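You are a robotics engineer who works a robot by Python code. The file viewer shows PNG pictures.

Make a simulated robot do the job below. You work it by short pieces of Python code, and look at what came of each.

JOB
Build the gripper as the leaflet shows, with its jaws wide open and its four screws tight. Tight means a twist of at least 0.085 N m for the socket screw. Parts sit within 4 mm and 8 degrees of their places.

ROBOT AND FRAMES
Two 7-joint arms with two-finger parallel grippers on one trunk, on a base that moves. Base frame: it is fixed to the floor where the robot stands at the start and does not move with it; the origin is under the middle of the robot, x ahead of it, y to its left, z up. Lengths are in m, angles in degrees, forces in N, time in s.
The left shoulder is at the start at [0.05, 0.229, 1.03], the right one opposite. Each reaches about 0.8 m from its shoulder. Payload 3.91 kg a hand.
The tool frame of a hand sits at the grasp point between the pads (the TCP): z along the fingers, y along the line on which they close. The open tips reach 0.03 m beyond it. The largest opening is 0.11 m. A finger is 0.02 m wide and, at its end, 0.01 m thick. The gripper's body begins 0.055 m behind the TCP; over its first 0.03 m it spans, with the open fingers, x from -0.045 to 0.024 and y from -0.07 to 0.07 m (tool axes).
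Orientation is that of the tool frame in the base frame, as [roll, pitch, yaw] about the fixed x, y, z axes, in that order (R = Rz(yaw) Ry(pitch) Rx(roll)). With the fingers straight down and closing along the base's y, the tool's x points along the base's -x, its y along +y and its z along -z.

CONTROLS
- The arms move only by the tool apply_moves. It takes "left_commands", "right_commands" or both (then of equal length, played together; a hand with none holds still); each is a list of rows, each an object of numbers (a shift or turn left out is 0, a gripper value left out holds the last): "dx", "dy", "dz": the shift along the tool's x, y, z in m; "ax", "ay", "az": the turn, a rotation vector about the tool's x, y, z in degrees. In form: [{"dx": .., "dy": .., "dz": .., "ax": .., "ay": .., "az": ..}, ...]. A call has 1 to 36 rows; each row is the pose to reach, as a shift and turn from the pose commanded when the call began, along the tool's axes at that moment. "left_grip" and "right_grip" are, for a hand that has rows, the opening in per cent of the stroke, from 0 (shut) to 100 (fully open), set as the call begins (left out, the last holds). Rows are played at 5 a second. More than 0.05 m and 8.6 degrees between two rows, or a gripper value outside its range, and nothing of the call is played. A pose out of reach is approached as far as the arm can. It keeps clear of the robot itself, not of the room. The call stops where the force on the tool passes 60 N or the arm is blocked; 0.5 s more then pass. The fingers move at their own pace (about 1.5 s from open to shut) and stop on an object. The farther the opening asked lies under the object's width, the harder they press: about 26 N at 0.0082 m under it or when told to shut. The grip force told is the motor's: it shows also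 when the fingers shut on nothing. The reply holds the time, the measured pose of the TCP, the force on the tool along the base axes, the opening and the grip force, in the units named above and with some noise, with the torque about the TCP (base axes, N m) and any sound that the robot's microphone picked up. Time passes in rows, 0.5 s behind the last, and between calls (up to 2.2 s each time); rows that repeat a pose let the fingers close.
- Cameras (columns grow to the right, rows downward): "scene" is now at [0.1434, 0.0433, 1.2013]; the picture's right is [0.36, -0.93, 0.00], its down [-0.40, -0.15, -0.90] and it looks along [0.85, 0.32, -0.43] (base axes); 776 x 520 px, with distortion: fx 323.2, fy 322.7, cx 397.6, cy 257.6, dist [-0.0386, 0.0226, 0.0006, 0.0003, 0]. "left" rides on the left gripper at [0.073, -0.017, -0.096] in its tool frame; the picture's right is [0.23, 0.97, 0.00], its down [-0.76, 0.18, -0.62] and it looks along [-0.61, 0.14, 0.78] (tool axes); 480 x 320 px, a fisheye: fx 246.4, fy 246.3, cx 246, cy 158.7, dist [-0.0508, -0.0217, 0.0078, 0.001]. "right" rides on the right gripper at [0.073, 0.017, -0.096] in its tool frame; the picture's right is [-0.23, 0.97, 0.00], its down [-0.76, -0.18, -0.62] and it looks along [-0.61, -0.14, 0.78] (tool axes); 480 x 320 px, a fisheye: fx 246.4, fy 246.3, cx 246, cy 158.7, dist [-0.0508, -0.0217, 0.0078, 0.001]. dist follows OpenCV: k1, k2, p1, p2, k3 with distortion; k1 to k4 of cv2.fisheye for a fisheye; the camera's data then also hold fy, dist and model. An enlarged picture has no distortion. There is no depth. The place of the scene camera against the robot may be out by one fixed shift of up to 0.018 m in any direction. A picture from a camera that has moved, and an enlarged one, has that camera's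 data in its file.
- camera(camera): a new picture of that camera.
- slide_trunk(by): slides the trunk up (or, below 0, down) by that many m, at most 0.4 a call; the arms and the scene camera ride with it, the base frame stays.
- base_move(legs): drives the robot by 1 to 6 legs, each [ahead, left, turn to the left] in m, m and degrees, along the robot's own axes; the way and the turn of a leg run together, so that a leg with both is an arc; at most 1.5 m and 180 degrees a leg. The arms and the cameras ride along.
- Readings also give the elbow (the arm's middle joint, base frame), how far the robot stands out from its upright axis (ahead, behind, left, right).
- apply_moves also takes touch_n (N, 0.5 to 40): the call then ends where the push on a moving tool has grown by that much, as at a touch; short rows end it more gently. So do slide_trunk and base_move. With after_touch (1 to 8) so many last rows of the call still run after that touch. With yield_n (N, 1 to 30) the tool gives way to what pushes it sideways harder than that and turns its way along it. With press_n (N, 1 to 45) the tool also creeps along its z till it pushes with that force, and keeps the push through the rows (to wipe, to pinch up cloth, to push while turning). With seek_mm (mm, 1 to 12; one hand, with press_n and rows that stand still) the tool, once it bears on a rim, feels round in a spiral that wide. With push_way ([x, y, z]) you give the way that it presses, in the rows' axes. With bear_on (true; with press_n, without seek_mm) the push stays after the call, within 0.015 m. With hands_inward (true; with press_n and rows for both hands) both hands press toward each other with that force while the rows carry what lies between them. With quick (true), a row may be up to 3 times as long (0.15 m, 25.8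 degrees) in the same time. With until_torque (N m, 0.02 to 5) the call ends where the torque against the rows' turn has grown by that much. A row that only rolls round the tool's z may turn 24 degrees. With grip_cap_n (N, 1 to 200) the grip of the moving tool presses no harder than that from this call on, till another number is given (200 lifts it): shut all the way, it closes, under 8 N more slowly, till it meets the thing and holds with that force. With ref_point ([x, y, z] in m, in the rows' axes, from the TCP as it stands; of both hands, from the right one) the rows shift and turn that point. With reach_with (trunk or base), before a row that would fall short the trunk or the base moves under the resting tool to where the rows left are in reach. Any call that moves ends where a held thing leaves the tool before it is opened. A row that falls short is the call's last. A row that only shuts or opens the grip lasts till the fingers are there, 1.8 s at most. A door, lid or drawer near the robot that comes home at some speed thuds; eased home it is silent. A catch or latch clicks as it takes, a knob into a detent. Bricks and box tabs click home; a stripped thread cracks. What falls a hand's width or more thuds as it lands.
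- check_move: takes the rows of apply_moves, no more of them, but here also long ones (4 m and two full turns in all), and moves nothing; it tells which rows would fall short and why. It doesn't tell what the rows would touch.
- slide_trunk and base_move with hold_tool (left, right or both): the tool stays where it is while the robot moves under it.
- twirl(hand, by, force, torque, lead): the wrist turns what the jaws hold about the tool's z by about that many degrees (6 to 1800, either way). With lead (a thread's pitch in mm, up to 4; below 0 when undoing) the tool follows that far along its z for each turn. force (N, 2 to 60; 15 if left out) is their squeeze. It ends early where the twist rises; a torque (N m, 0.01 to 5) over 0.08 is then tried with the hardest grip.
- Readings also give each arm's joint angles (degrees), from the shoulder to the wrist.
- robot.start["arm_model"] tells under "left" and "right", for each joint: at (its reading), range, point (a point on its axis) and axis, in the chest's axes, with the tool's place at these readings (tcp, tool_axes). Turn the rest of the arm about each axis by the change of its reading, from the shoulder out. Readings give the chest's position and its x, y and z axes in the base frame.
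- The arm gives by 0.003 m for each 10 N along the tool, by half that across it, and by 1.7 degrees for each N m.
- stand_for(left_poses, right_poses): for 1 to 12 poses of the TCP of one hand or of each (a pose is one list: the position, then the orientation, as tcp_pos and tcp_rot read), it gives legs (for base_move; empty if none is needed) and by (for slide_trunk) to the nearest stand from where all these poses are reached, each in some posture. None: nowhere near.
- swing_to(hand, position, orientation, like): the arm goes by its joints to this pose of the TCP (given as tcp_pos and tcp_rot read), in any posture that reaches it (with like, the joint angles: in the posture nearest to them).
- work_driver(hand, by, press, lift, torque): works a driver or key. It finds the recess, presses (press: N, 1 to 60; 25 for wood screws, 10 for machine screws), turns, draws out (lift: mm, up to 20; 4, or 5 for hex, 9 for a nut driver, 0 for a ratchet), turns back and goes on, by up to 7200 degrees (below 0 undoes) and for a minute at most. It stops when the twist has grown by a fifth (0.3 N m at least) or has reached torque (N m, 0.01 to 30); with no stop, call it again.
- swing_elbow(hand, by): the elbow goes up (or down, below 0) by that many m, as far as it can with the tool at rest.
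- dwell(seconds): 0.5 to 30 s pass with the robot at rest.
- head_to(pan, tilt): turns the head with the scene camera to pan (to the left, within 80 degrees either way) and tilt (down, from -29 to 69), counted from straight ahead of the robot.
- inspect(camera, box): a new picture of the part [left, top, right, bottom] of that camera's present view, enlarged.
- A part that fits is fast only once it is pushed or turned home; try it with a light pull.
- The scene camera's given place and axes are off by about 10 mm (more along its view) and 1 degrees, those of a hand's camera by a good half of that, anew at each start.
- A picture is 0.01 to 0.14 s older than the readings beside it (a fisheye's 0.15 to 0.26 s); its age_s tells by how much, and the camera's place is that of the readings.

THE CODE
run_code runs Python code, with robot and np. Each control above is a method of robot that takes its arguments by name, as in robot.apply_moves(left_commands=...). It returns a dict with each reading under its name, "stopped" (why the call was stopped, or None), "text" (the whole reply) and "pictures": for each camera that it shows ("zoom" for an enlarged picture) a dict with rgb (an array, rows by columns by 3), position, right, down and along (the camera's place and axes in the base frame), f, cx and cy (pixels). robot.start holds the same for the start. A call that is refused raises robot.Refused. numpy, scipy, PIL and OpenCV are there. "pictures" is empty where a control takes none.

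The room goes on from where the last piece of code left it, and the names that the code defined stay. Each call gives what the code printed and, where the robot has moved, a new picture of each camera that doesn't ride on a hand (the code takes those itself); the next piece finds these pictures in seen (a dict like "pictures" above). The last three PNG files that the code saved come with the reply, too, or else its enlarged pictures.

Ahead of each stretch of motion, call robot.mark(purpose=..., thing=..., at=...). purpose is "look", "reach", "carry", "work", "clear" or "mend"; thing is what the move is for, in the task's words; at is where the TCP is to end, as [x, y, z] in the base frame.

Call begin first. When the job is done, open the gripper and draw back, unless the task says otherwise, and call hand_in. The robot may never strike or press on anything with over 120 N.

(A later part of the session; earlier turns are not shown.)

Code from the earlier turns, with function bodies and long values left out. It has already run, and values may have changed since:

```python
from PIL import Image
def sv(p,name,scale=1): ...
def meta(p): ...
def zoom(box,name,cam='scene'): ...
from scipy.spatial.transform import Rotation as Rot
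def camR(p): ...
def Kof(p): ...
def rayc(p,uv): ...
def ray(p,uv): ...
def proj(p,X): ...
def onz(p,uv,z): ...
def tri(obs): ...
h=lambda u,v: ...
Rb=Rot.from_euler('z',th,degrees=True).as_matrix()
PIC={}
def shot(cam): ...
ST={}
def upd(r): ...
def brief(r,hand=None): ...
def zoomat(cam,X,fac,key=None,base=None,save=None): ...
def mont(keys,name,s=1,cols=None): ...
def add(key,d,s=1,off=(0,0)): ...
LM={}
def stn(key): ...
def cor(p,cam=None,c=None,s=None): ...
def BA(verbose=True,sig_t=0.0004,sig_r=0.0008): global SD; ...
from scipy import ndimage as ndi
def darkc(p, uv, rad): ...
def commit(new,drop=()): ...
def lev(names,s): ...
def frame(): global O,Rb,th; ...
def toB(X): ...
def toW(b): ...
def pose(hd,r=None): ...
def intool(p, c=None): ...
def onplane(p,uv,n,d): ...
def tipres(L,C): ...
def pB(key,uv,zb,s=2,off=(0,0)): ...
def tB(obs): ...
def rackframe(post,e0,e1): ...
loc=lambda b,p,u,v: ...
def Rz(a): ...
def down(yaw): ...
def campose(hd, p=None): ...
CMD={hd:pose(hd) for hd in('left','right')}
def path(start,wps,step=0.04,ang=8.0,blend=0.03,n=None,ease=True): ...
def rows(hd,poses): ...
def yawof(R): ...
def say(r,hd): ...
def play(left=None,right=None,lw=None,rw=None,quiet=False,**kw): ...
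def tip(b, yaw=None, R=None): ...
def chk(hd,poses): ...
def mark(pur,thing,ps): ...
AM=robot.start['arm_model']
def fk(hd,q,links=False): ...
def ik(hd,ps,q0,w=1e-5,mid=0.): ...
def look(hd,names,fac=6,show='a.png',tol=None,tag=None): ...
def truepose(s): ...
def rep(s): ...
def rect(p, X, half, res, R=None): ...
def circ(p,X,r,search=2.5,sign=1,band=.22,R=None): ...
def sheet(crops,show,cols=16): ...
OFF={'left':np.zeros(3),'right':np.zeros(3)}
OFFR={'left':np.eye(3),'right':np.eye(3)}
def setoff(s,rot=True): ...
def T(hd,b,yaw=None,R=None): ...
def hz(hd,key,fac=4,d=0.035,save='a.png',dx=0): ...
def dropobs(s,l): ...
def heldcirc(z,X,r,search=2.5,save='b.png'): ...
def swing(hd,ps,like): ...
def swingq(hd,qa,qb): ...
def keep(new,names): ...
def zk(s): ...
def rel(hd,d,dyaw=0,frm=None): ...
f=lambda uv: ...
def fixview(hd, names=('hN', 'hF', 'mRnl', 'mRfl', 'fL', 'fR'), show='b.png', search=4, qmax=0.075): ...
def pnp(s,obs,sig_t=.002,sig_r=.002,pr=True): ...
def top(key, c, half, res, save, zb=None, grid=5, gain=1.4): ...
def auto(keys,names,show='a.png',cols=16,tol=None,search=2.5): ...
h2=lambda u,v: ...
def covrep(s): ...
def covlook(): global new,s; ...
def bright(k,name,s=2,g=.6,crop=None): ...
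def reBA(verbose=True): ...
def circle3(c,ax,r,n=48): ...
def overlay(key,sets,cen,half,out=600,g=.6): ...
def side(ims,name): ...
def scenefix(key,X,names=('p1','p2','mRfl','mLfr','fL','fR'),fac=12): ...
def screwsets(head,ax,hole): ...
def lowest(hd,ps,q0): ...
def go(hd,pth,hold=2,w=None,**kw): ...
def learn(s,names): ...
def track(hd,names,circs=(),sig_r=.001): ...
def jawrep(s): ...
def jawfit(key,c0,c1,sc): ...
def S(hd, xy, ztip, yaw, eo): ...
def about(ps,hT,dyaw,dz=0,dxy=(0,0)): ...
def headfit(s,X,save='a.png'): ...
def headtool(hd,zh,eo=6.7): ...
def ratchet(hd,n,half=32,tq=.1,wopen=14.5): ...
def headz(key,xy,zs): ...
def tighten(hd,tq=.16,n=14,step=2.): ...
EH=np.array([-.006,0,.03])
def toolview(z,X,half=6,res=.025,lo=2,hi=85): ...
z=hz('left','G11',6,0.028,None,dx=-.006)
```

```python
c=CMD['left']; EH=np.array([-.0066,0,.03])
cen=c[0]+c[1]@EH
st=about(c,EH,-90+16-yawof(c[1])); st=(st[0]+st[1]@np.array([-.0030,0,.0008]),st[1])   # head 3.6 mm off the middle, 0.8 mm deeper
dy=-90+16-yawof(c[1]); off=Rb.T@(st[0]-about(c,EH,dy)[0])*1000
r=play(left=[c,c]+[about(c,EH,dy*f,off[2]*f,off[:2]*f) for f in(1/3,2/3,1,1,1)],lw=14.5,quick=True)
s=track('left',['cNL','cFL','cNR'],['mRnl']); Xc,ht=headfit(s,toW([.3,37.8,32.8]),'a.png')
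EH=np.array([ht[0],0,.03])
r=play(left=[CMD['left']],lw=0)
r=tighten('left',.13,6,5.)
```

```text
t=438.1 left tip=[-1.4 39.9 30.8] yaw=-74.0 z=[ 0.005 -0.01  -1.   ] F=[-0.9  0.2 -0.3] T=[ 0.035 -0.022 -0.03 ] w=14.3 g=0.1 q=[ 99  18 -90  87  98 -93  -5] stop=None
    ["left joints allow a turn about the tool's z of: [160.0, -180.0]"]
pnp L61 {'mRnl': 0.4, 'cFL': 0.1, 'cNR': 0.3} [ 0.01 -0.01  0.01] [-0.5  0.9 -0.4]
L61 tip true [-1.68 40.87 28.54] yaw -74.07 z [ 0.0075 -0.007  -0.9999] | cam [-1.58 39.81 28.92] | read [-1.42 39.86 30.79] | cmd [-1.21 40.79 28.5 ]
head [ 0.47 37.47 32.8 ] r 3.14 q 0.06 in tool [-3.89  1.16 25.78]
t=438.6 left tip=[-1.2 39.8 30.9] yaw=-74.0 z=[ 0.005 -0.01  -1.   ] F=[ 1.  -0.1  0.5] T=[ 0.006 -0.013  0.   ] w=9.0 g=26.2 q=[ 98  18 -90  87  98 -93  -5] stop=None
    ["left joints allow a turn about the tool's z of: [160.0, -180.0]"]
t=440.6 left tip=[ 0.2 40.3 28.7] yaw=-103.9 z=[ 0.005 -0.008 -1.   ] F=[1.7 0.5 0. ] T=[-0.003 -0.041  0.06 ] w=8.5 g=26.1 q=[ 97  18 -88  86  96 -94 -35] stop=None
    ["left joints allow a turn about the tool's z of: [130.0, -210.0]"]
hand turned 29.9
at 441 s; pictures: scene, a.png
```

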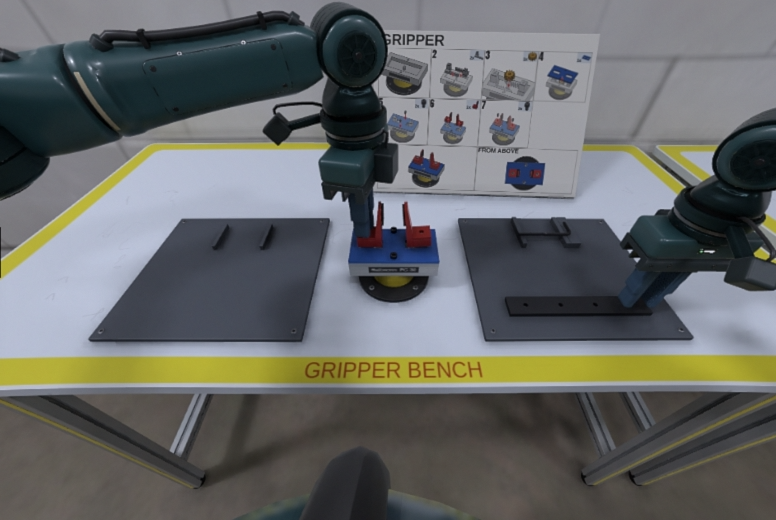

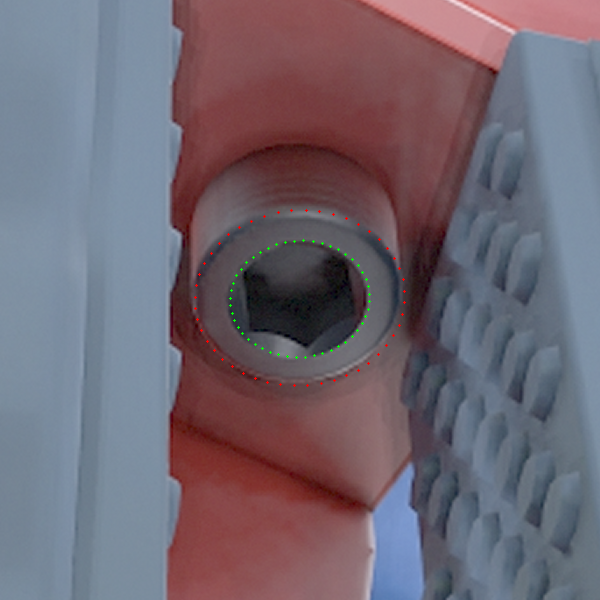

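```python
gw=tip([-40,170,170],-20); mark('clear','third screw',gw)
r=play(left=[CMD['left']],lw=24,quiet=True)
r=go('left',path(CMD['left'],[rel('left',[0,4,25]),rel('left',[0,15,70]),gw],blend=.02),hold=0)
s,new=fixview('right',['mRnl','mRnr','fR','fL','mRfr','mRfl'],show=None); pnp(s,new,sig_t=.0015,sig_r=.0015); rep(s)
Xc,ht=headfit(s,LM['s4'],'a.png'); X4=Xc
scenefix('S52_z',toW([0,0,30]),names=('mRfl','mLfr','fL','fR'),fac=6); bright('S52_z','d.png',1.5,.7)
X2,rr,q,I=circ(cor('S52_z'),toW([0,-39,27.4]),3.4,search=3); print(toB(X2),rr,q)
```

```text
t=444.3 left tip=[-41.1 170.2 171.1] yaw=-19.8 z=[ 0.  0. -1.] F=[0.2 0.  0. ] T=[ 0.009 -0.003  0.   ] w=23.9 g=0.1 q=[ 118   38  -90   95  114 -105   41] stop=None
    ["left joints allow a turn about the tool's z of: [210.0, -150.0]"]
pnp R62 {'mRnl': 0.5, 'mRnr': 0.1} [ 0.02  0.   -0.06] [ 0.3  0.6 -0.3]
R62 tip true [ -75.32 -333.17  -33.41] yaw -0.11 z [ 0.0063  0.0047 -1.    ] | cam [ -75.77 -333.56  -33.13] | read [ -75.52 -333.84  -33.61] | cmd [ -77.17 -335.12  -31.5 ]
head [ -69.93 -334.53  -37.84] r 3.24 q 0.04 in tool [-5.37 -1.37 34.46]
pnp S52 {'mRfl': 0.4, 'mLfr': 0.5, 'fL': 0.1, 'fR': 0.5} [-0.01  0.   -0.  ] [ 0.4 -0.1  0. ]
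[  0.7411 -38.3874  27.4   ] 3.3014699663191576 0.12677994465168388
at 444 s; pictures: scene, a.png, d.png
```

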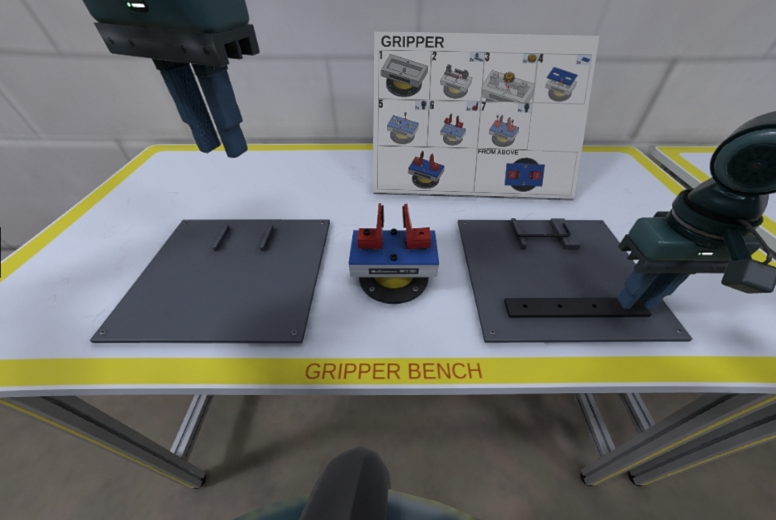

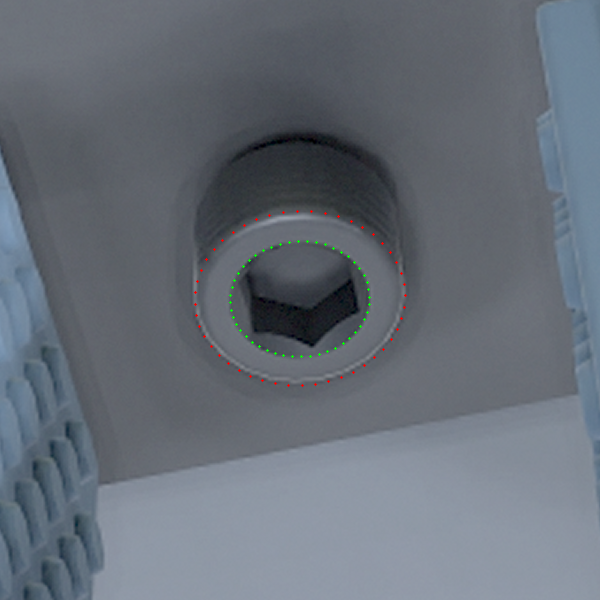

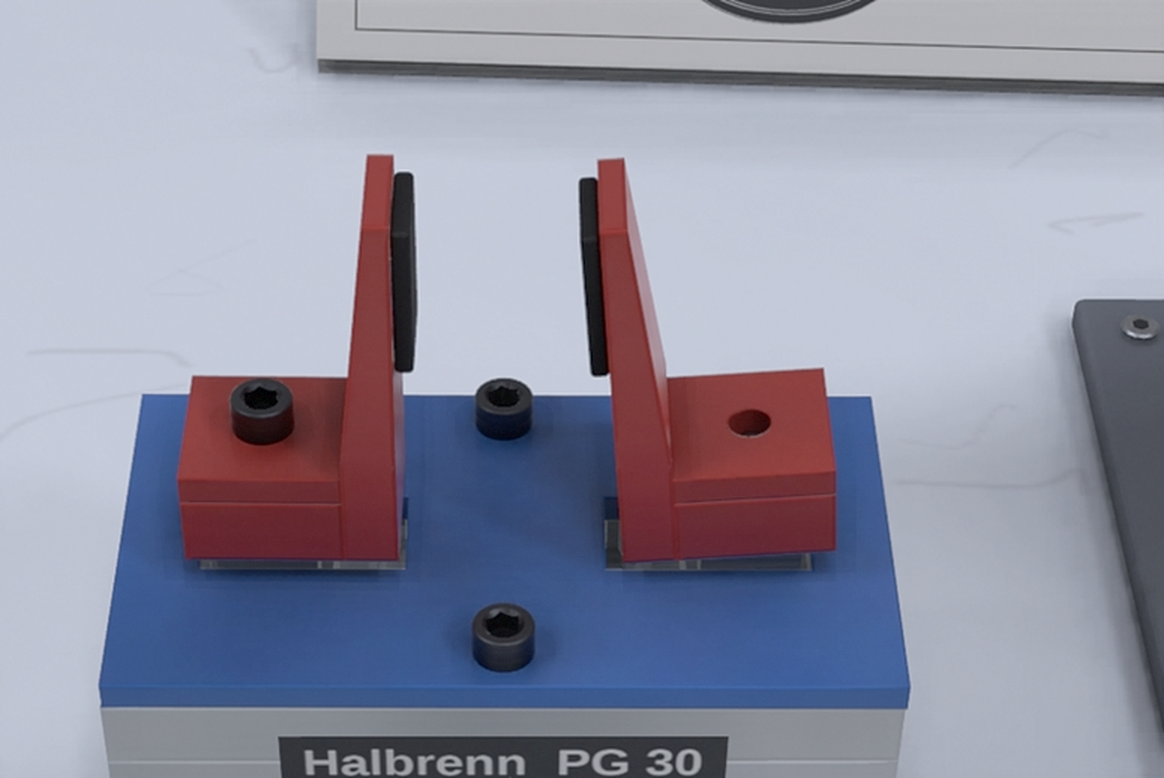

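```python
mark('reach','fourth screw',rel('right',[0,-1.3,-9]))
g=rel('right',[0,-1.3,-9]); r=play(right=[rel('right',[0,-1.3,-5]),g,g,g],quiet=True)
r=play(right=[g],rw=0)
s,new=fixview('right',['mRnl','mRnr'],show=None); pnp(s,new,sig_t=.0015,sig_r=.001,pr=False); rep(s)
p,R=truepose(s); HT=R.T@(X4-p); HT[1]=0.0001; print('head in tool',HT*1000)
if .007<r['right_width']<.0105 and .0235<HT[2]<.0272:
    eo=-HT[0]*1000; OFF['right']=Rb@np.array([.9,.6,-1.5])/1000
    g=S('right',[.4,-38.6],41,110,eo); mark('carry','fourth screw',S('right',[.4,-38.6],32,110,eo))
    r=go('right',path(CMD['right'],[rel('right',[0,0,70]),T('right',[-20,-130,80],70),S('right',[.4,-46],72,110,eo),S('right',[.4,-39.3],54,110,eo),g],blend=.02),hold=3)
    if r:
        s,new=fixview('right',['mLnr','mLfr','fL','fR'],show=None)
        z=hz('right',s,2.4,0.04,None); bright(z,'c.png',2,.7)
        scenefix('S53_z',toW([0,-35,30]),names=('mRfl','mLfr','fL','fR'),fac=10); bright('S53_z','d.png',1.5,.7)
```

```text
t=445.9 right tip=[ -76.  -335.7  -41.3] yaw=-0.2 z=[ 0.005  0.005 -1.   ] F=[-0.5 -0.3  0.2] T=[-0.003  0.022  0.   ] w=8.4 g=25.6 q=[ 86  73 -87 113  89 -89  40] stop=None
    ["right joints allow a turn about the tool's z of: [130.0, -210.0]"]
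R63 tip true [ -74.72 -334.69  -43.48] yaw -0.13 z [ 0.0059  0.0063 -1.    ] | cam [ -74.5  -335.11  -43.18] | read [ -75.98 -335.71  -41.31] | cmd [ -77.17 -336.42  -40.5 ]
head in tool [-4.8298  0.1    24.3955]
t=450.2 right tip=[  3.  -42.8  42.7] yaw=109.8 z=[ 0.006  0.008 -1.   ] F=[-0.1  0.  -1.4] T=[ 0.032  0.    -0.02 ] w=8.4 g=25.7 q=[  93   20  -81   86   92 -100  -43] stop=None
    ["right joints allow a turn about the tool's z of: [210.0, -120.0]"]
pnp S53 {'mRfl': 0.2, 'mLfr': 0.5, 'fL': 0.3, 'fR': 0.3} [-0.01  0.    0.  ] [ 0.1 -0.2  0.2]
at 450 s; pictures: scene, c.png, d.png
```

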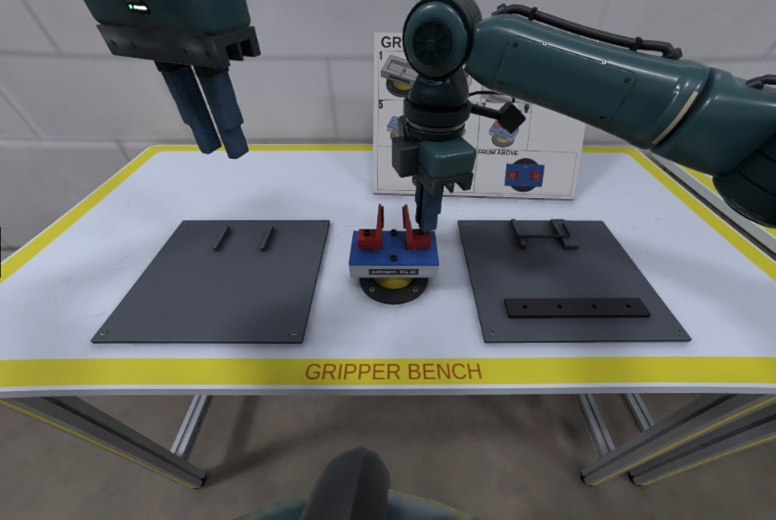

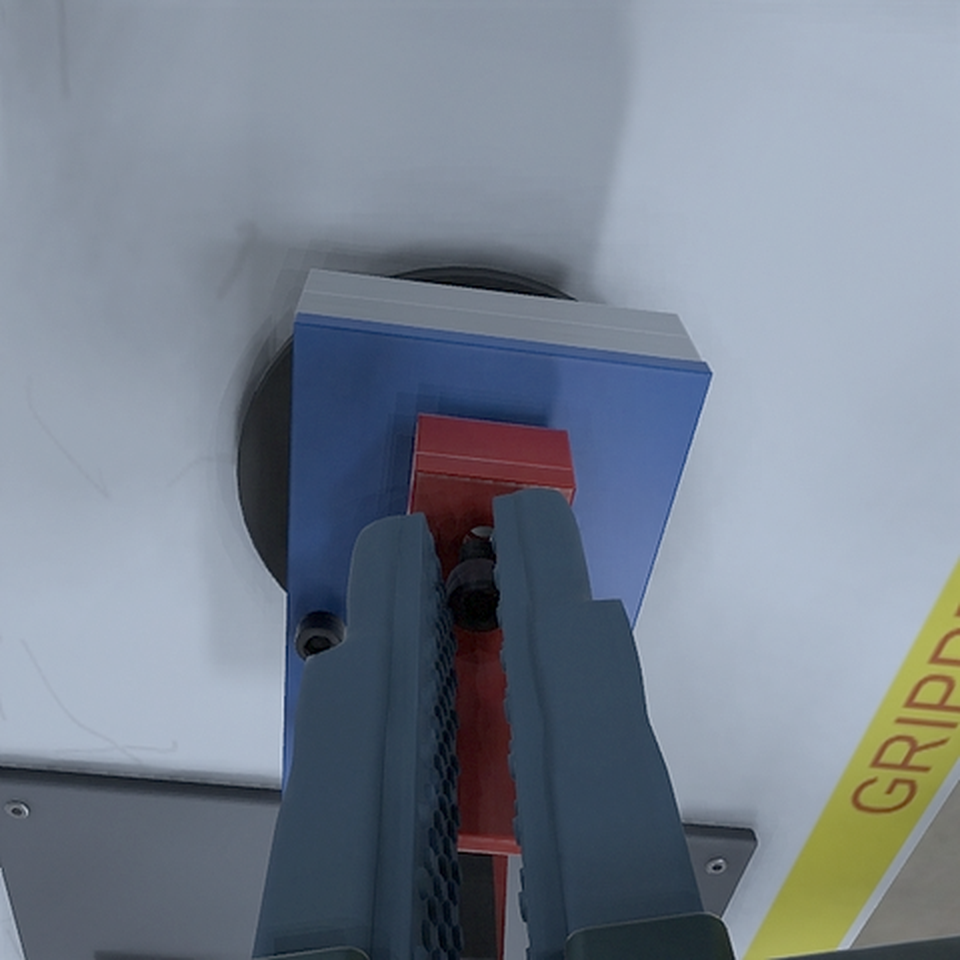

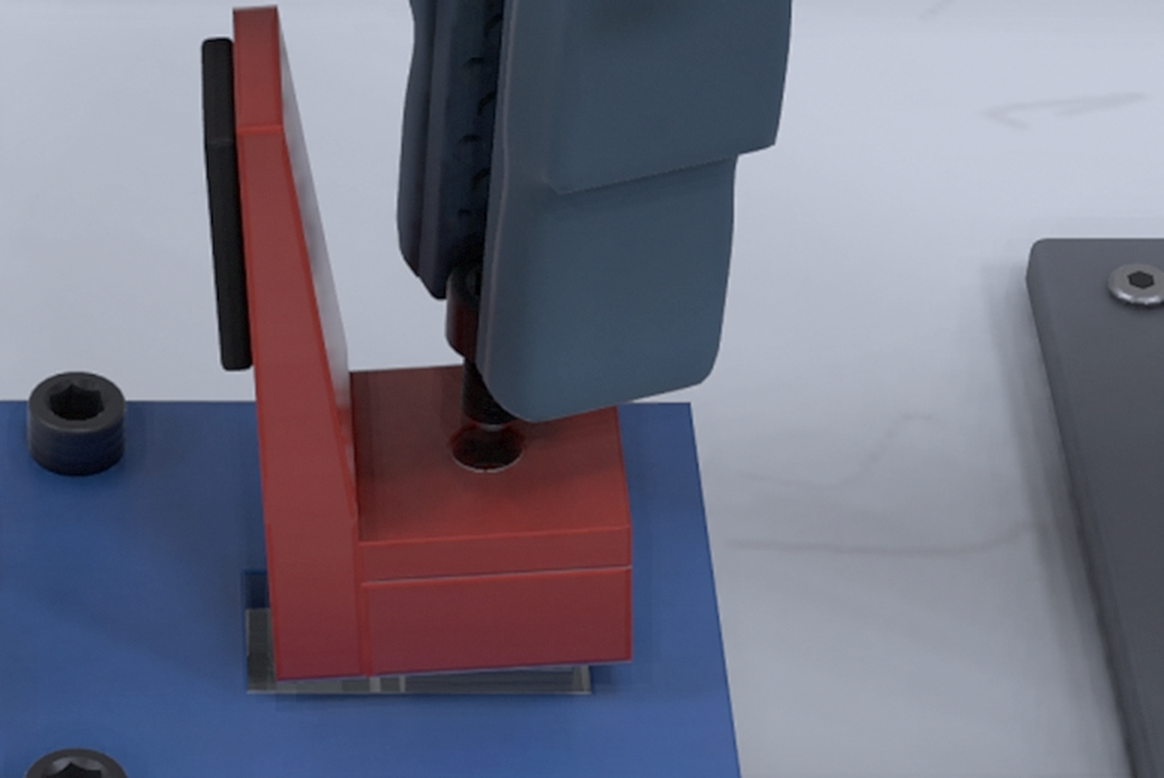

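```python
import inspect as _i
ob=dict(new)
for l,uv in dict(cFR=(294,322),cNR=(712,375),uFR=(311,269),uNR=(678,313)).items(): ob[(s+'_z',l)]=h2(*uv)
pnp(s,ob,sig_t=.002,sig_r=.002); rep(s)
p,R=truepose(s); head=p+R@HT; ax=R[:,2]
print('head',toB(head).round(2),'tip',toB(head+ax*.0157).round(2))
overlay(s+'_z',screwsets(head,ax,toW([0.5,-38.3,27.4])),head+ax*.012,22,out=800).save('a.png')
bright(s+'_z',None,2,.6).save('b.png')
```

```text
pnp R64 {'mLnr': 0.4, 'mLfr': 0.3, 'cFR': 0.7, 'cNR': 0.6, 'uFR': 0.5, 'uNR': 0.5} [-0.01 -0.02  0.07] [ 0.1 -0.7  0.5]
R64 tip true [  3.47 -43.41  41.26] yaw 109.86 z [ 0.0043  0.0071 -1.    ] | cam [  3.67 -42.71  40.81] | read [  3.01 -42.8   42.69] | cmd [  1.15 -43.74  42.5 ]
head [  1.71 -38.94  46.89] tip [  1.77 -38.83  31.19]
at 450 s; pictures: a.png, b.png
```

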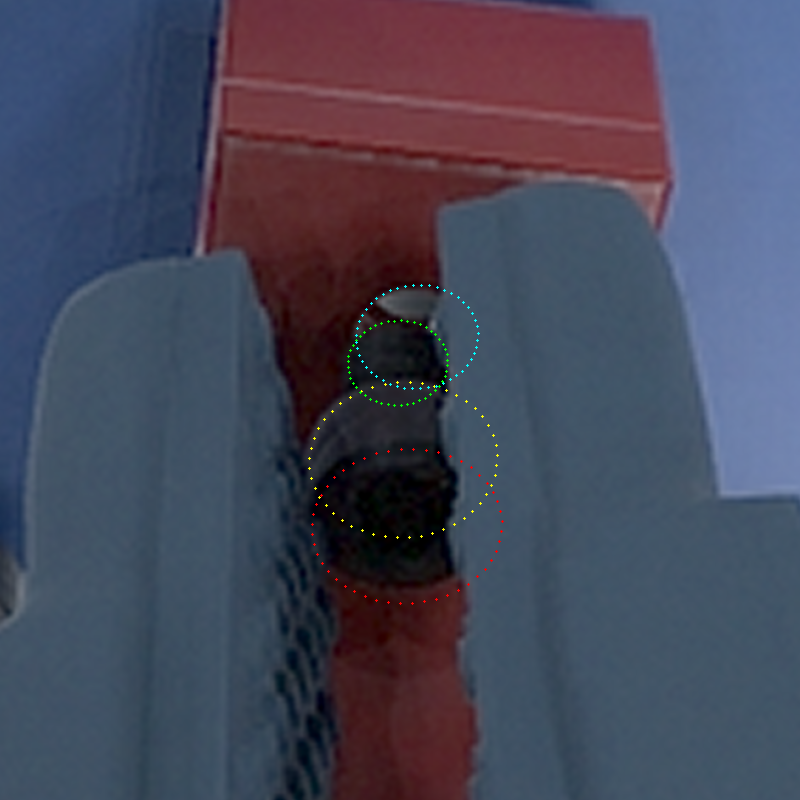

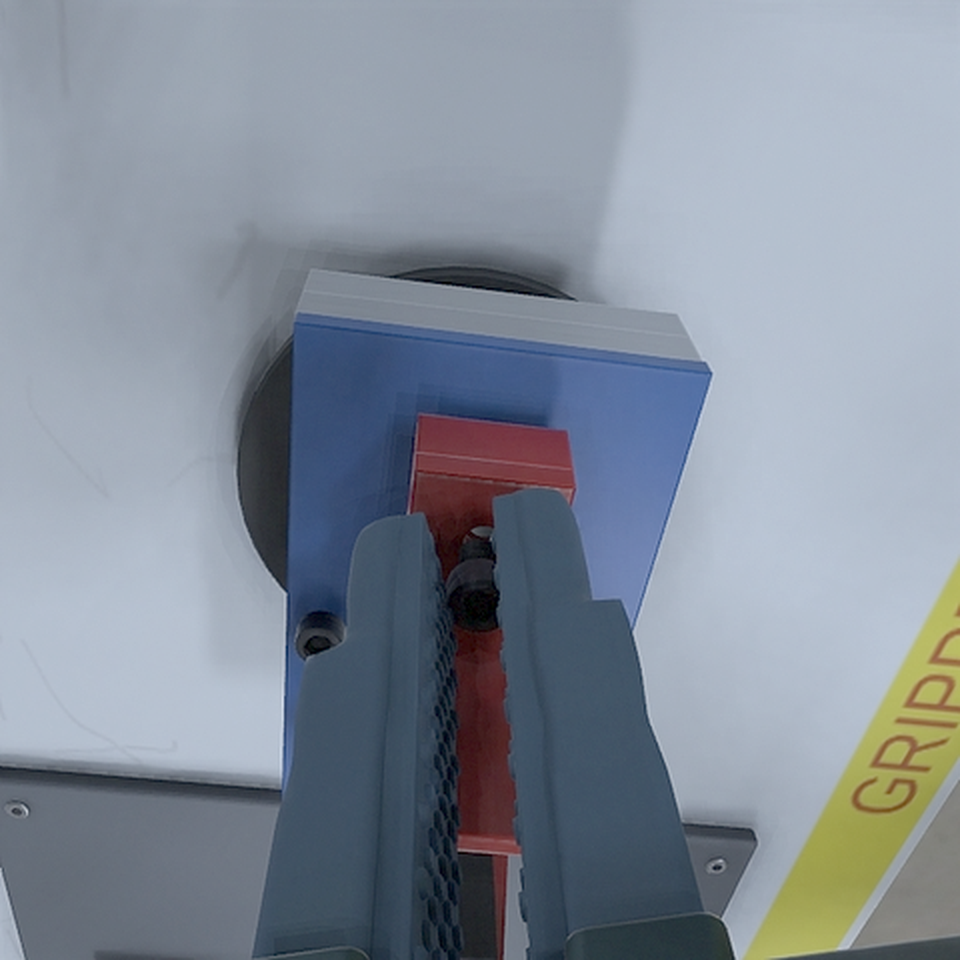

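```python
c0=CMD['right']
w1=rel('right',[-1.3,0.2,-2]); w2=rel('right',[-1.3,0.2,-11.5])
mark('carry','jaw screw',w2)
pth=[w1,w1]+path(w1,[w2],step=.0016,ease=False)
r=go('right',pth,hold=1,touch_n=4)
print(r['text'])
s=track('right',[],['mLnr','mLfr']) if False else None
hz('right','R65',fac=4,d=.04)
print('read head',toB(pose('right')[0]+pose('right')[1]@HT).round(2))
```

```text
t=452.2 right tip=[  0.8 -43.2  32.7] yaw=109.8 z=[ 0.006  0.008 -1.   ] F=[ 0.9 -1.   2.7] T=[-0.019  0.07  -0.04 ] w=8.4 g=26.3 q=[ 92  20 -81  87  92 -99 -42] stop=None
    ["right joints allow a turn about the tool's z of: [210.0, -130.0]"]
clock: 452.2
left_tcp_pos: [0.5818, 0.4434, 1.0617]
left_tcp_rot: [-180.0, 0.1, 178.3]
left_wrist_force: [0.0, 0.7, 0.0]
left_ft_torque: [-0.01, 0.02, 0.04]
left_width: 0.0239
left_gripper_force: 0.0
left_joint angles: [117.7, 38.0, -90.0, 95.1, 113.7, -104.6, 40.5]
left_elbow: [0.3554, 0.6267, 1.1678]
right_tcp_pos: [0.6871, 0.2545, 0.9231]
right_tcp_rot: [-179.5, 0.3, -51.9]
right_wrist_force: [1.2, -0.7, 2.7]
right_ft_torque: [-0.04, 0.06, -0.04]
right_width: 0.0084
right_gripper_force: 26.3
right_joint angles: [92.4, 20.0, -81.3, 87.3, 91.7, -99.1, -42.5]
right_elbow: [0.6451, -0.0412, 1.0623]
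right joints allow a turn about the tool's z of: [210.0, -130.0]
trunk travel left (down, up): [-0.266, 0.237]
robot x, y, heading: [0.2173, 0.1528, 17.9]
stands out: [0.54, 0.295, 0.465, 0.38]
chest position: [0.2155, 0.1537, 1.047]
chest axes: [[0.9513, 0.3082, 0.0002], [-0.3082, 0.9513, 0.0], [-0.0002, -0.0001, 1.0]]
head pan, tilt: [0.0, 44.9]
read head [ -1.   -38.75  38.32]
at 452 s; pictures: scene, a.png
```

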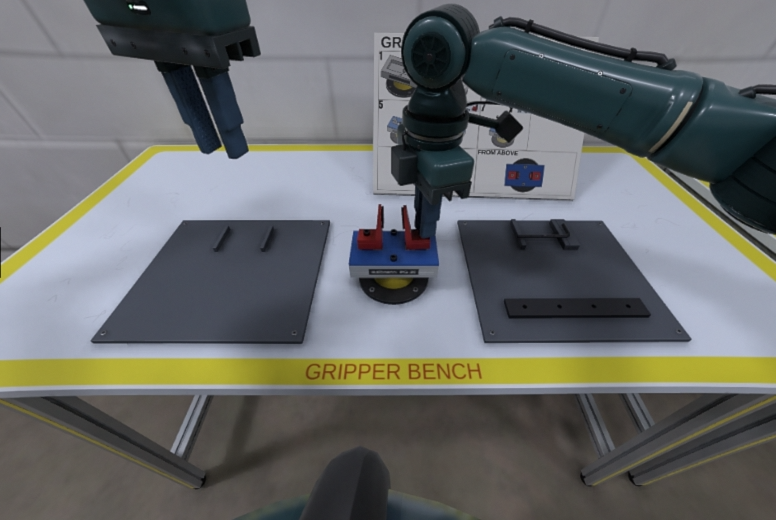

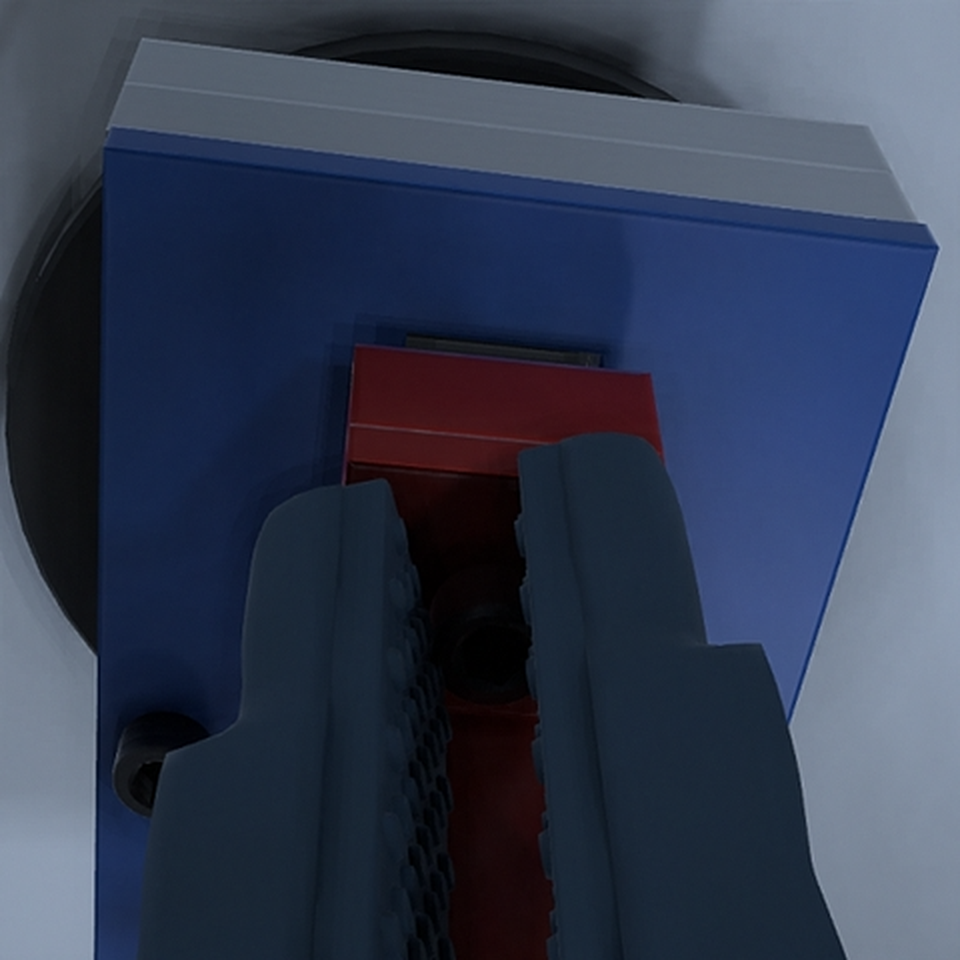

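```python
c0=CMD['right']
pth=[about(c0,HT,-a,-0.5*a/40) for a in (4,11,18,25,32,37,40)]
mark('work','jaw screw',pth[-1])
r=go('right',pth,hold=2)
hz('right','R66',fac=4,d=.04,save=None); bright('R66_z',None,2,.6).save('a.png')
scenefix('S54_z',toW([0,-38,35]),names=('mRfl','mLfr','fL','fR'),fac=10); bright('S54_z',None,1,.7).save('b.png')
```

```text
t=454.1 right tip=[ -1.8 -44.2  32.2] yaw=69.9 z=[ 0.006  0.005 -1.   ] F=[-0.6 -0.9  5.5] T=[-0.003 -0.041  0.04 ] w=8.4 g=26.1 q=[ 91  20 -81  88  91 -99  -2] stop=None
    ["right joints allow a turn about the tool's z of: [170.0, -170.0]"]
pnp S54 {'mRfl': 0.3, 'mLfr': 0.3, 'fL': 0.2, 'fR': 0.2} [-0.  0.  0.] [ 0.2 -0.3  0.1]
at 454 s; pictures: scene, a.png, b.png
```

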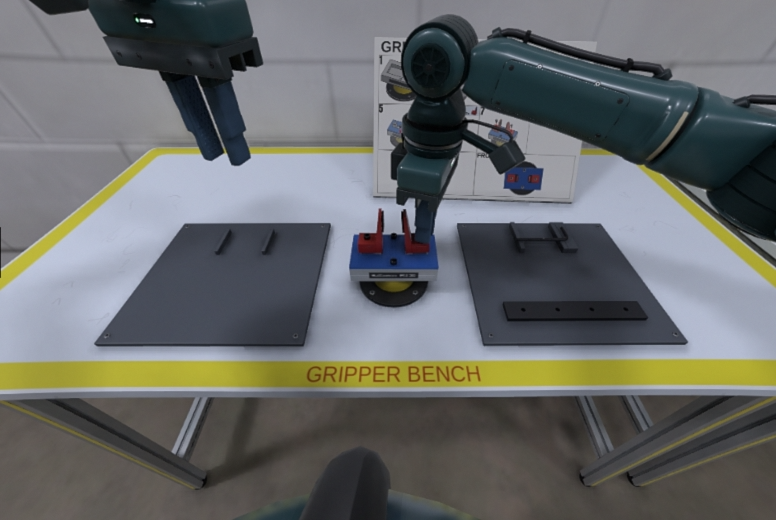

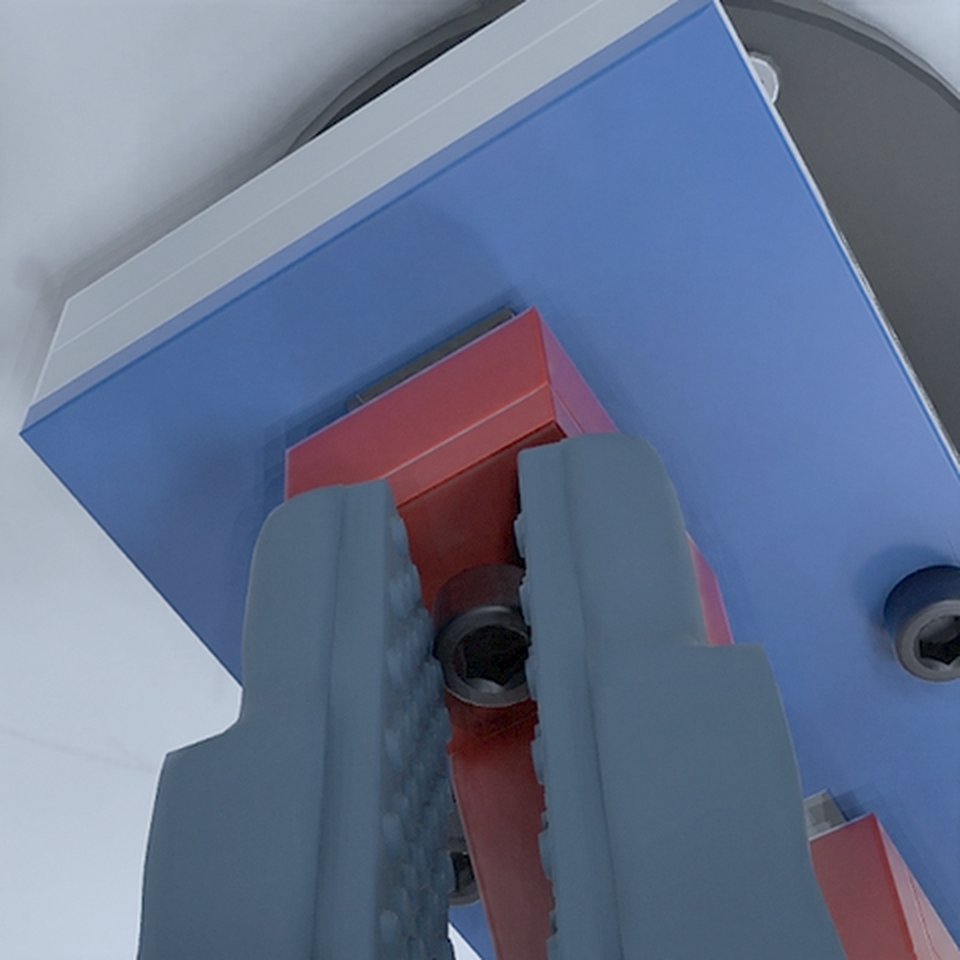

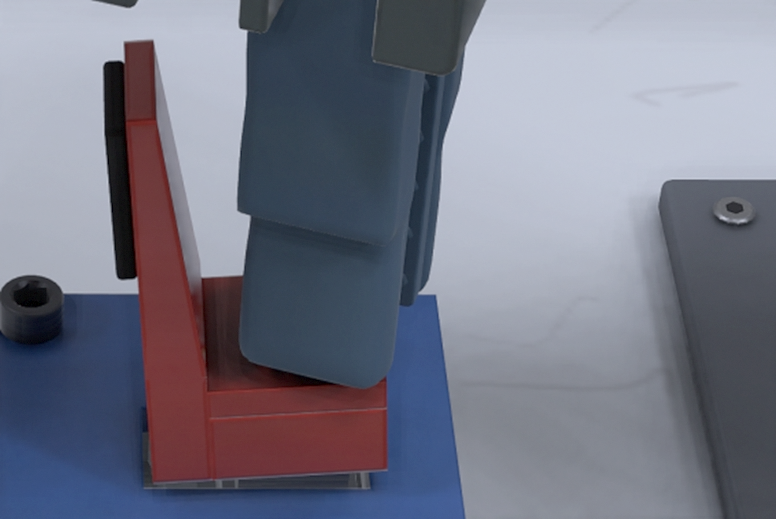

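```python
c0=CMD['right']
up=rel('right',[0,-3,28])
hov=T('right',[75,-250,-15],90)
mid=T('right',[40,-150,55],82)
mark('clear','jaw screw',up)
r=go('right',[c0,c0,rel('right',[0,0,4]),rel('right',[0,-0.5,14]),up],hold=0,w=18)
mark('reach','hex key',hov)
r=go('right',path(up,[mid,T('right',[75,-250,20],90),hov],step=.04),hold=3)
hz('right','R67',fac=2.2,d=.055,save=None,dx=.01); bright('R67_z',None,2,.7).save('a.png')
scenefix('S55_z',toW([0,-38,35]),names=('mRfl','mLfr','fL','fR'),fac=10); bright('S55_z',None,1,.7).save('b.png')
```

```text
t=456.3 right tip=[ -2.1 -46.9  58.3] yaw=69.9 z=[ 0.004  0.006 -1.   ] F=[ 0.1 -0.  -0.2] T=[0.009 0.028 0.01 ] w=18.5 g=0.0 q=[  93   20  -79   88   93 -102   -2] stop=None
    ["right joints allow a turn about the tool's z of: [170.0, -170.0]"]
t=458.7 right tip=[  74.5 -248.7  -14.8] yaw=90.1 z=[-0.     0.007 -1.   ] F=[ 0.1  1.1 -0.9] T=[-0.029  0.041 -0.01 ] w=18.5 g=0.0 q=[ 84  40 -79  76  84 -96 -55] stop=None
    ["right joints allow a turn about the tool's z of: [220.0, -110.0]"]
pnp S55 {'mRfl': 0.2, 'mLfr': 0.4, 'fL': 0.2, 'fR': 0.3} [-0.  0.  0.] [ 0.2 -0.2  0.1]
at 459 s; pictures: scene, a.png, b.png
```

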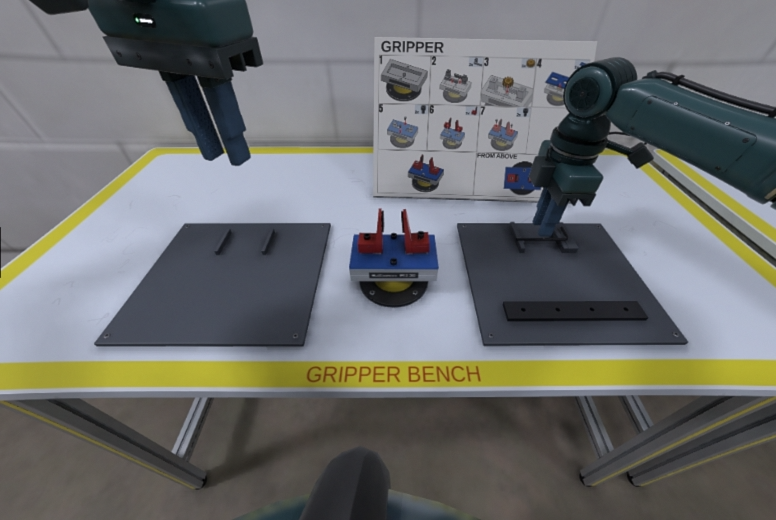

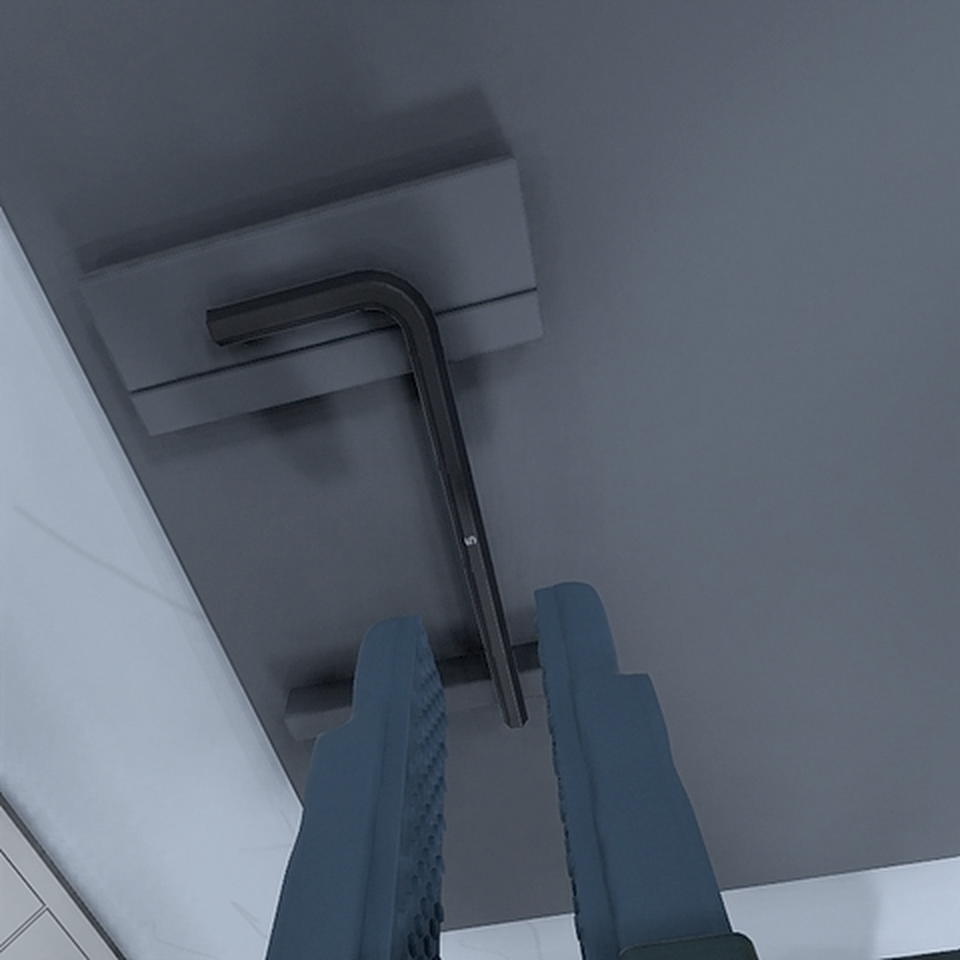

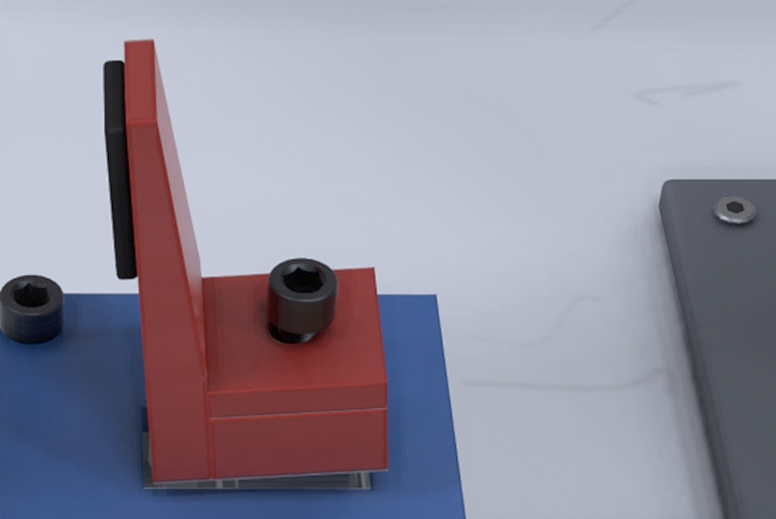

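```python
for nm,uv in dict(tip=(516,722),five=(468,540),near=(424,340),send=(213,328),smid=(340,294)).items():
    print(nm,pB('R67_z',uv,-38.8,2) if False else toB(onz(PIC['R67_z'],h2(*uv),toW([0,0,-38.8])[2])).round(1), pB('R67_z',h2(*uv),-38.8,1))
print(OFF, {k:np.degrees(Rot.from_matrix(v).as_rotvec()).round(2) for k,v in OFFR.items()})
print([j['range'] for j in robot.start['arm_model']['right']['joints']] if 'joints' in robot.start['arm_model']['right'] else robot.start['arm_model']['right'].keys())
```

```text
tip [  71.8 -202.9  -38.8] [  74.0398 -212.2728  -38.8   ]
five [  72.4 -251.6  -38.8] [  74.784  -258.4971  -38.8   ]
near [  71.5 -289.9  -38.8] [  73.9745 -294.7888  -38.8   ]
send [ 106.1 -299.8  -38.8] [ 106.9288 -304.1842  -38.8   ]
smid [  83.3 -299.9  -38.8] [  85.248  -304.2977  -38.8   ]
{'left': array([-0.0003, -0.0001, -0.001 ]), 'right': array([ 0.0007,  0.0009, -0.0015])} {'left': array([0., 0., 0.]), 'right': array([0., 0., 0.])}
dict_keys(['at', 'range', 'point', 'axis', 'slides', 'tcp', 'tool_axes'])
at 459 s; pictures: none, as the robot has not moved
```

```python
b=PIC['R67_full']; pk,Rk=campose('right',b); print('cam tip',toB(pk+.03*Rk[:,2]).round(2),'yaw',yawof(Rk))
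print(np.array(AM['right']['range']), np.array(AM['left']['range']))
qR=np.array(ST['right_joint angles']); qL=np.array(ST['left_joint angles']); print(qR,qL)
def RB(axis,deg): return Rot.from_rotvec(Rb@np.array(axis,float)*np.radians(deg)).as_matrix()
def hand_over(c,psi,tilt,gR=37.7,gL=70,zR=23.8):
    # c: key tip place (B, mm); key points to azimuth psi, 'tilt' degrees off the vertical
    zl=Rb@np.array([np.cos(np.radians(psi))*np.sin(np.radians(tilt)),np.sin(np.radians(psi))*np.sin(np.radians(tilt)),-np.cos(np.radians(tilt))])
    RL0=down(psi+90); ax=RL0[:,0]; Q=Rot.from_rotvec(ax*np.radians(tilt)).as_matrix(); RL=Q@RL0
    assert np.allclose(RL[:,2],zl,atol=1e-6),(RL[:,2],zl)
    xr=-RL[:,2]; zr=RL[:,1]; RR=np.c_[xr,np.cross(zr,xr),zr]
    tipk=toW(c); pL=tipk-RL[:,2]*(gL+30)/1000; pR=tipk+xr*gR/1000-zr*zR/1000
    return (pL,RL),(pR,RR)
def follow(hd,pth,q):
    out=[]
    for ps in pth:
        q,e=ik(hd,ps,q,w=3e-5); out.append(np.r_[q,e*1000])
    return np.array(out)
lift=T('right',[74.5,-250,20],90)
for c in ([20,-130,70],[0,-60,120]):
  for psi in (-90,-60,-45):
    for tilt in (0,30,45,60):
        L_,R_=hand_over(c,psi,tilt)
        mid=(0.5*(lift[0]+R_[0])+np.array([0,0,.02]),RB([0,0,1],psi/2-45)@lift[1])
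        a=follow('right',path(lift,[mid,R_],step=.05,ang=15),qR); l=follow('left',path(CMD['left'],[L_],step=.05,ang=15),qL)
        print(c,psi,tilt,'R',a[-1].round(0),'L',l[-1].round(0))
```

```text
cam tip [  73.57 -248.1   -15.71] yaw 90.13982635190821
[[ -66.  170.]
 [ -23.  147.]
 [-147.  147.]
 [   2.  144.]
 [-164.  164.]
 [-115.  115.]
 [-172.  172.]] [[ -66.  170.]
 [ -23.  147.]
 [-147.  147.]
 [   2.  144.]
 [-164.  164.]
 [-115.  115.]
 [-172.  172.]]
[ 84.5  39.9 -78.8  76.2  84.4 -96.1 -54.9] [ 117.    38.3  -90.3   95.9  113.2 -103.8   40.7]
[20, -130, 70] -90 0 R [ 54.  52. -52.  86. 155. -65.  97.   0.] L [ 111.  -23.  -91.   29.  107. -102.   54.    1.]
[20, -130, 70] -90 30 R [ 71.  50. -60.  91. 127. -69. 123.   0.] L [104.  10. -87.  73. 115. -72.  63.   0.]
[20, -130, 70] -90 45 R [ 79.  46. -64.  92. 115. -76. 133.   0.] L [ 96.  21. -84.  83. 117. -59.  59.   0.]
[20, -130, 70] -90 60 R [ 84.  40. -67.  91. 105. -86. 142.   0.] L [ 85.  29. -80.  89. 122. -48.  48.   0.]
[20, -130, 70] -60 0 R [  74.   33.  -73.   49.  164. -105.   87.    0.] L [ 111.  -23.  -92.   29.  108. -102.   84.    1.]
[20, -130, 70] -60 30 R [  79.   35.  -65.   65.  134. -100.   99.    0.] L [111.  12. -93.  89. 102. -63. 109.   0.]
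[20, -130, 70] -60 45 R [ 83.  35. -67.  73. 124. -98. 104.   0.] L [105.  24. -92. 105.  84. -49. 120.   0.]
[20, -130, 70] -60 60 R [ 87.  34. -70.  80. 113. -98. 111.   0.] L [ 89.  32. -85. 117.  58. -42. 129.   0.]
[20, -130, 70] -45 0 R [  77.   26.  -77.   42.  164. -115.   85.   25.] L [ 111.  -23.  -92.   29.  108. -102.   99.    1.]
[20, -130, 70] -45 30 R [  90.   27.  -85.   51.  146. -111.   82.    0.] L [115.   9. -96.  92.  96. -64. 131.   0.]
[20, -130, 70] -45 45 R [  86.   29.  -70.   63.  125. -109.   91.    0.] L [108.  18. -93. 110.  70. -58. 148.   0.]
[20, -130, 70] -45 60 R [  88.   31.  -72.   74.  115. -105.   96.    0.] L [ 90.  25. -86. 122.  40. -61. 156.   0.]
[0, -60, 120] -90 0 R [ 58.  48. -52.  97. 149. -53. 109.   0.] L [ 118.   -5.  -92.   53.  116. -102.   61.    0.]
[0, -60, 120] -90 30 R [ 78.  44. -61.  97. 122. -65. 137.   0.] L [109.  22. -85.  82. 120. -77.  63.   0.]
[0, -60, 120] -90 45 R [ 85.  38. -64.  94. 113. -75. 147.   0.] L [101.  33. -82.  91. 123. -65.  58.   0.]
[0, -60, 120] -90 60 R [ 91.  31. -68.  91. 106. -86. 153.   0.] L [ 91.  41. -78.  97. 129. -53.  48.   0.]
[0, -60, 120] -60 0 R [ 76.  32. -70.  64. 164. -91.  96.   0.] L [ 120.   -6.  -95.   53.  119. -101.   91.    0.]
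[0, -60, 120] -60 30 R [ 83.  30. -64.  72. 136. -93. 110.   0.] L [117.  25. -90.  98. 108. -68. 106.   0.]
[0, -60, 120] -60 45 R [ 88.  29. -67.  76. 126. -95. 115.   0.] L [111.  37. -89. 113.  95. -53. 113.   0.]
[0, -60, 120] -60 60 R [ 93.  26. -70.  80. 116. -97. 121.   0.] L [100.  46. -86. 125.  75. -40. 121.   0.]
[0, -60, 120] -45 0 R [  80.   19.  -72.   43.  164. -113.   93.    0.] L [ 120.   -6.  -97.   53.  120. -100.  105.    0.]
[0, -60, 120] -45 30 R [  91.   23.  -78.   58.  146. -105.   94.    0.] L [121.  22. -93. 101. 102. -69. 128.   0.]
[0, -60, 120] -45 45 R [  90.   23.  -69.   66.  129. -106.  102.    0.] L [115.  32. -90. 119.  82. -59. 141.   0.]
[0, -60, 120] -45 60 R [  94.   22.  -71.   74.  119. -104.  106.    0.] L [100.  39. -84. 132.  53. -57. 153.   0.]
at 459 s; pictures: none, as the robot has not moved
```

```python
g=rel('right',[0.7,-1.9,-29.3]); KEYG=g
mark('reach','hex key',g)
r=go('right',path(CMD['right'],[g],step=.012),hold=1,touch_n=None) if False else go('right',path(CMD['right'],[g],step=.012),hold=1)
r=play(right=[g],rw=0)
KEYR=pose('right')
hz('right','R68',fac=1.8,d=.05,save=None,dx=.025); bright('R68_z',None,2,.7).save('a.png')
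zoomat('scene',toW([75,-255,-35]),7,'S56_z'); bright('S56_z',None,1,.7).save('b.png')
```

```text
t=460.1 right tip=[  75.  -251.9  -42.1] yaw=90.1 z=[-0.     0.007 -1.   ] F=[-0.1 -0.2 -0.4] T=[ 0.009 -0.003 -0.02 ] w=18.5 g=0.1 q=[ 83  40 -82  76  84 -92 -56] stop=None
    ["right joints allow a turn about the tool's z of: [230.0, -110.0]"]
t=460.9 right tip=[  75.1 -251.8  -42.3] yaw=90.1 z=[-0.     0.009 -1.   ] F=[-0.3  0.4  0. ] T=[ 0.009 -0.003 -0.02 ] w=4.6 g=25.7 q=[ 83  40 -82  76  84 -92 -56] stop=None
    ["right joints allow a turn about the tool's z of: [230.0, -110.0]"]
at 461 s; pictures: scene, a.png, b.png
```

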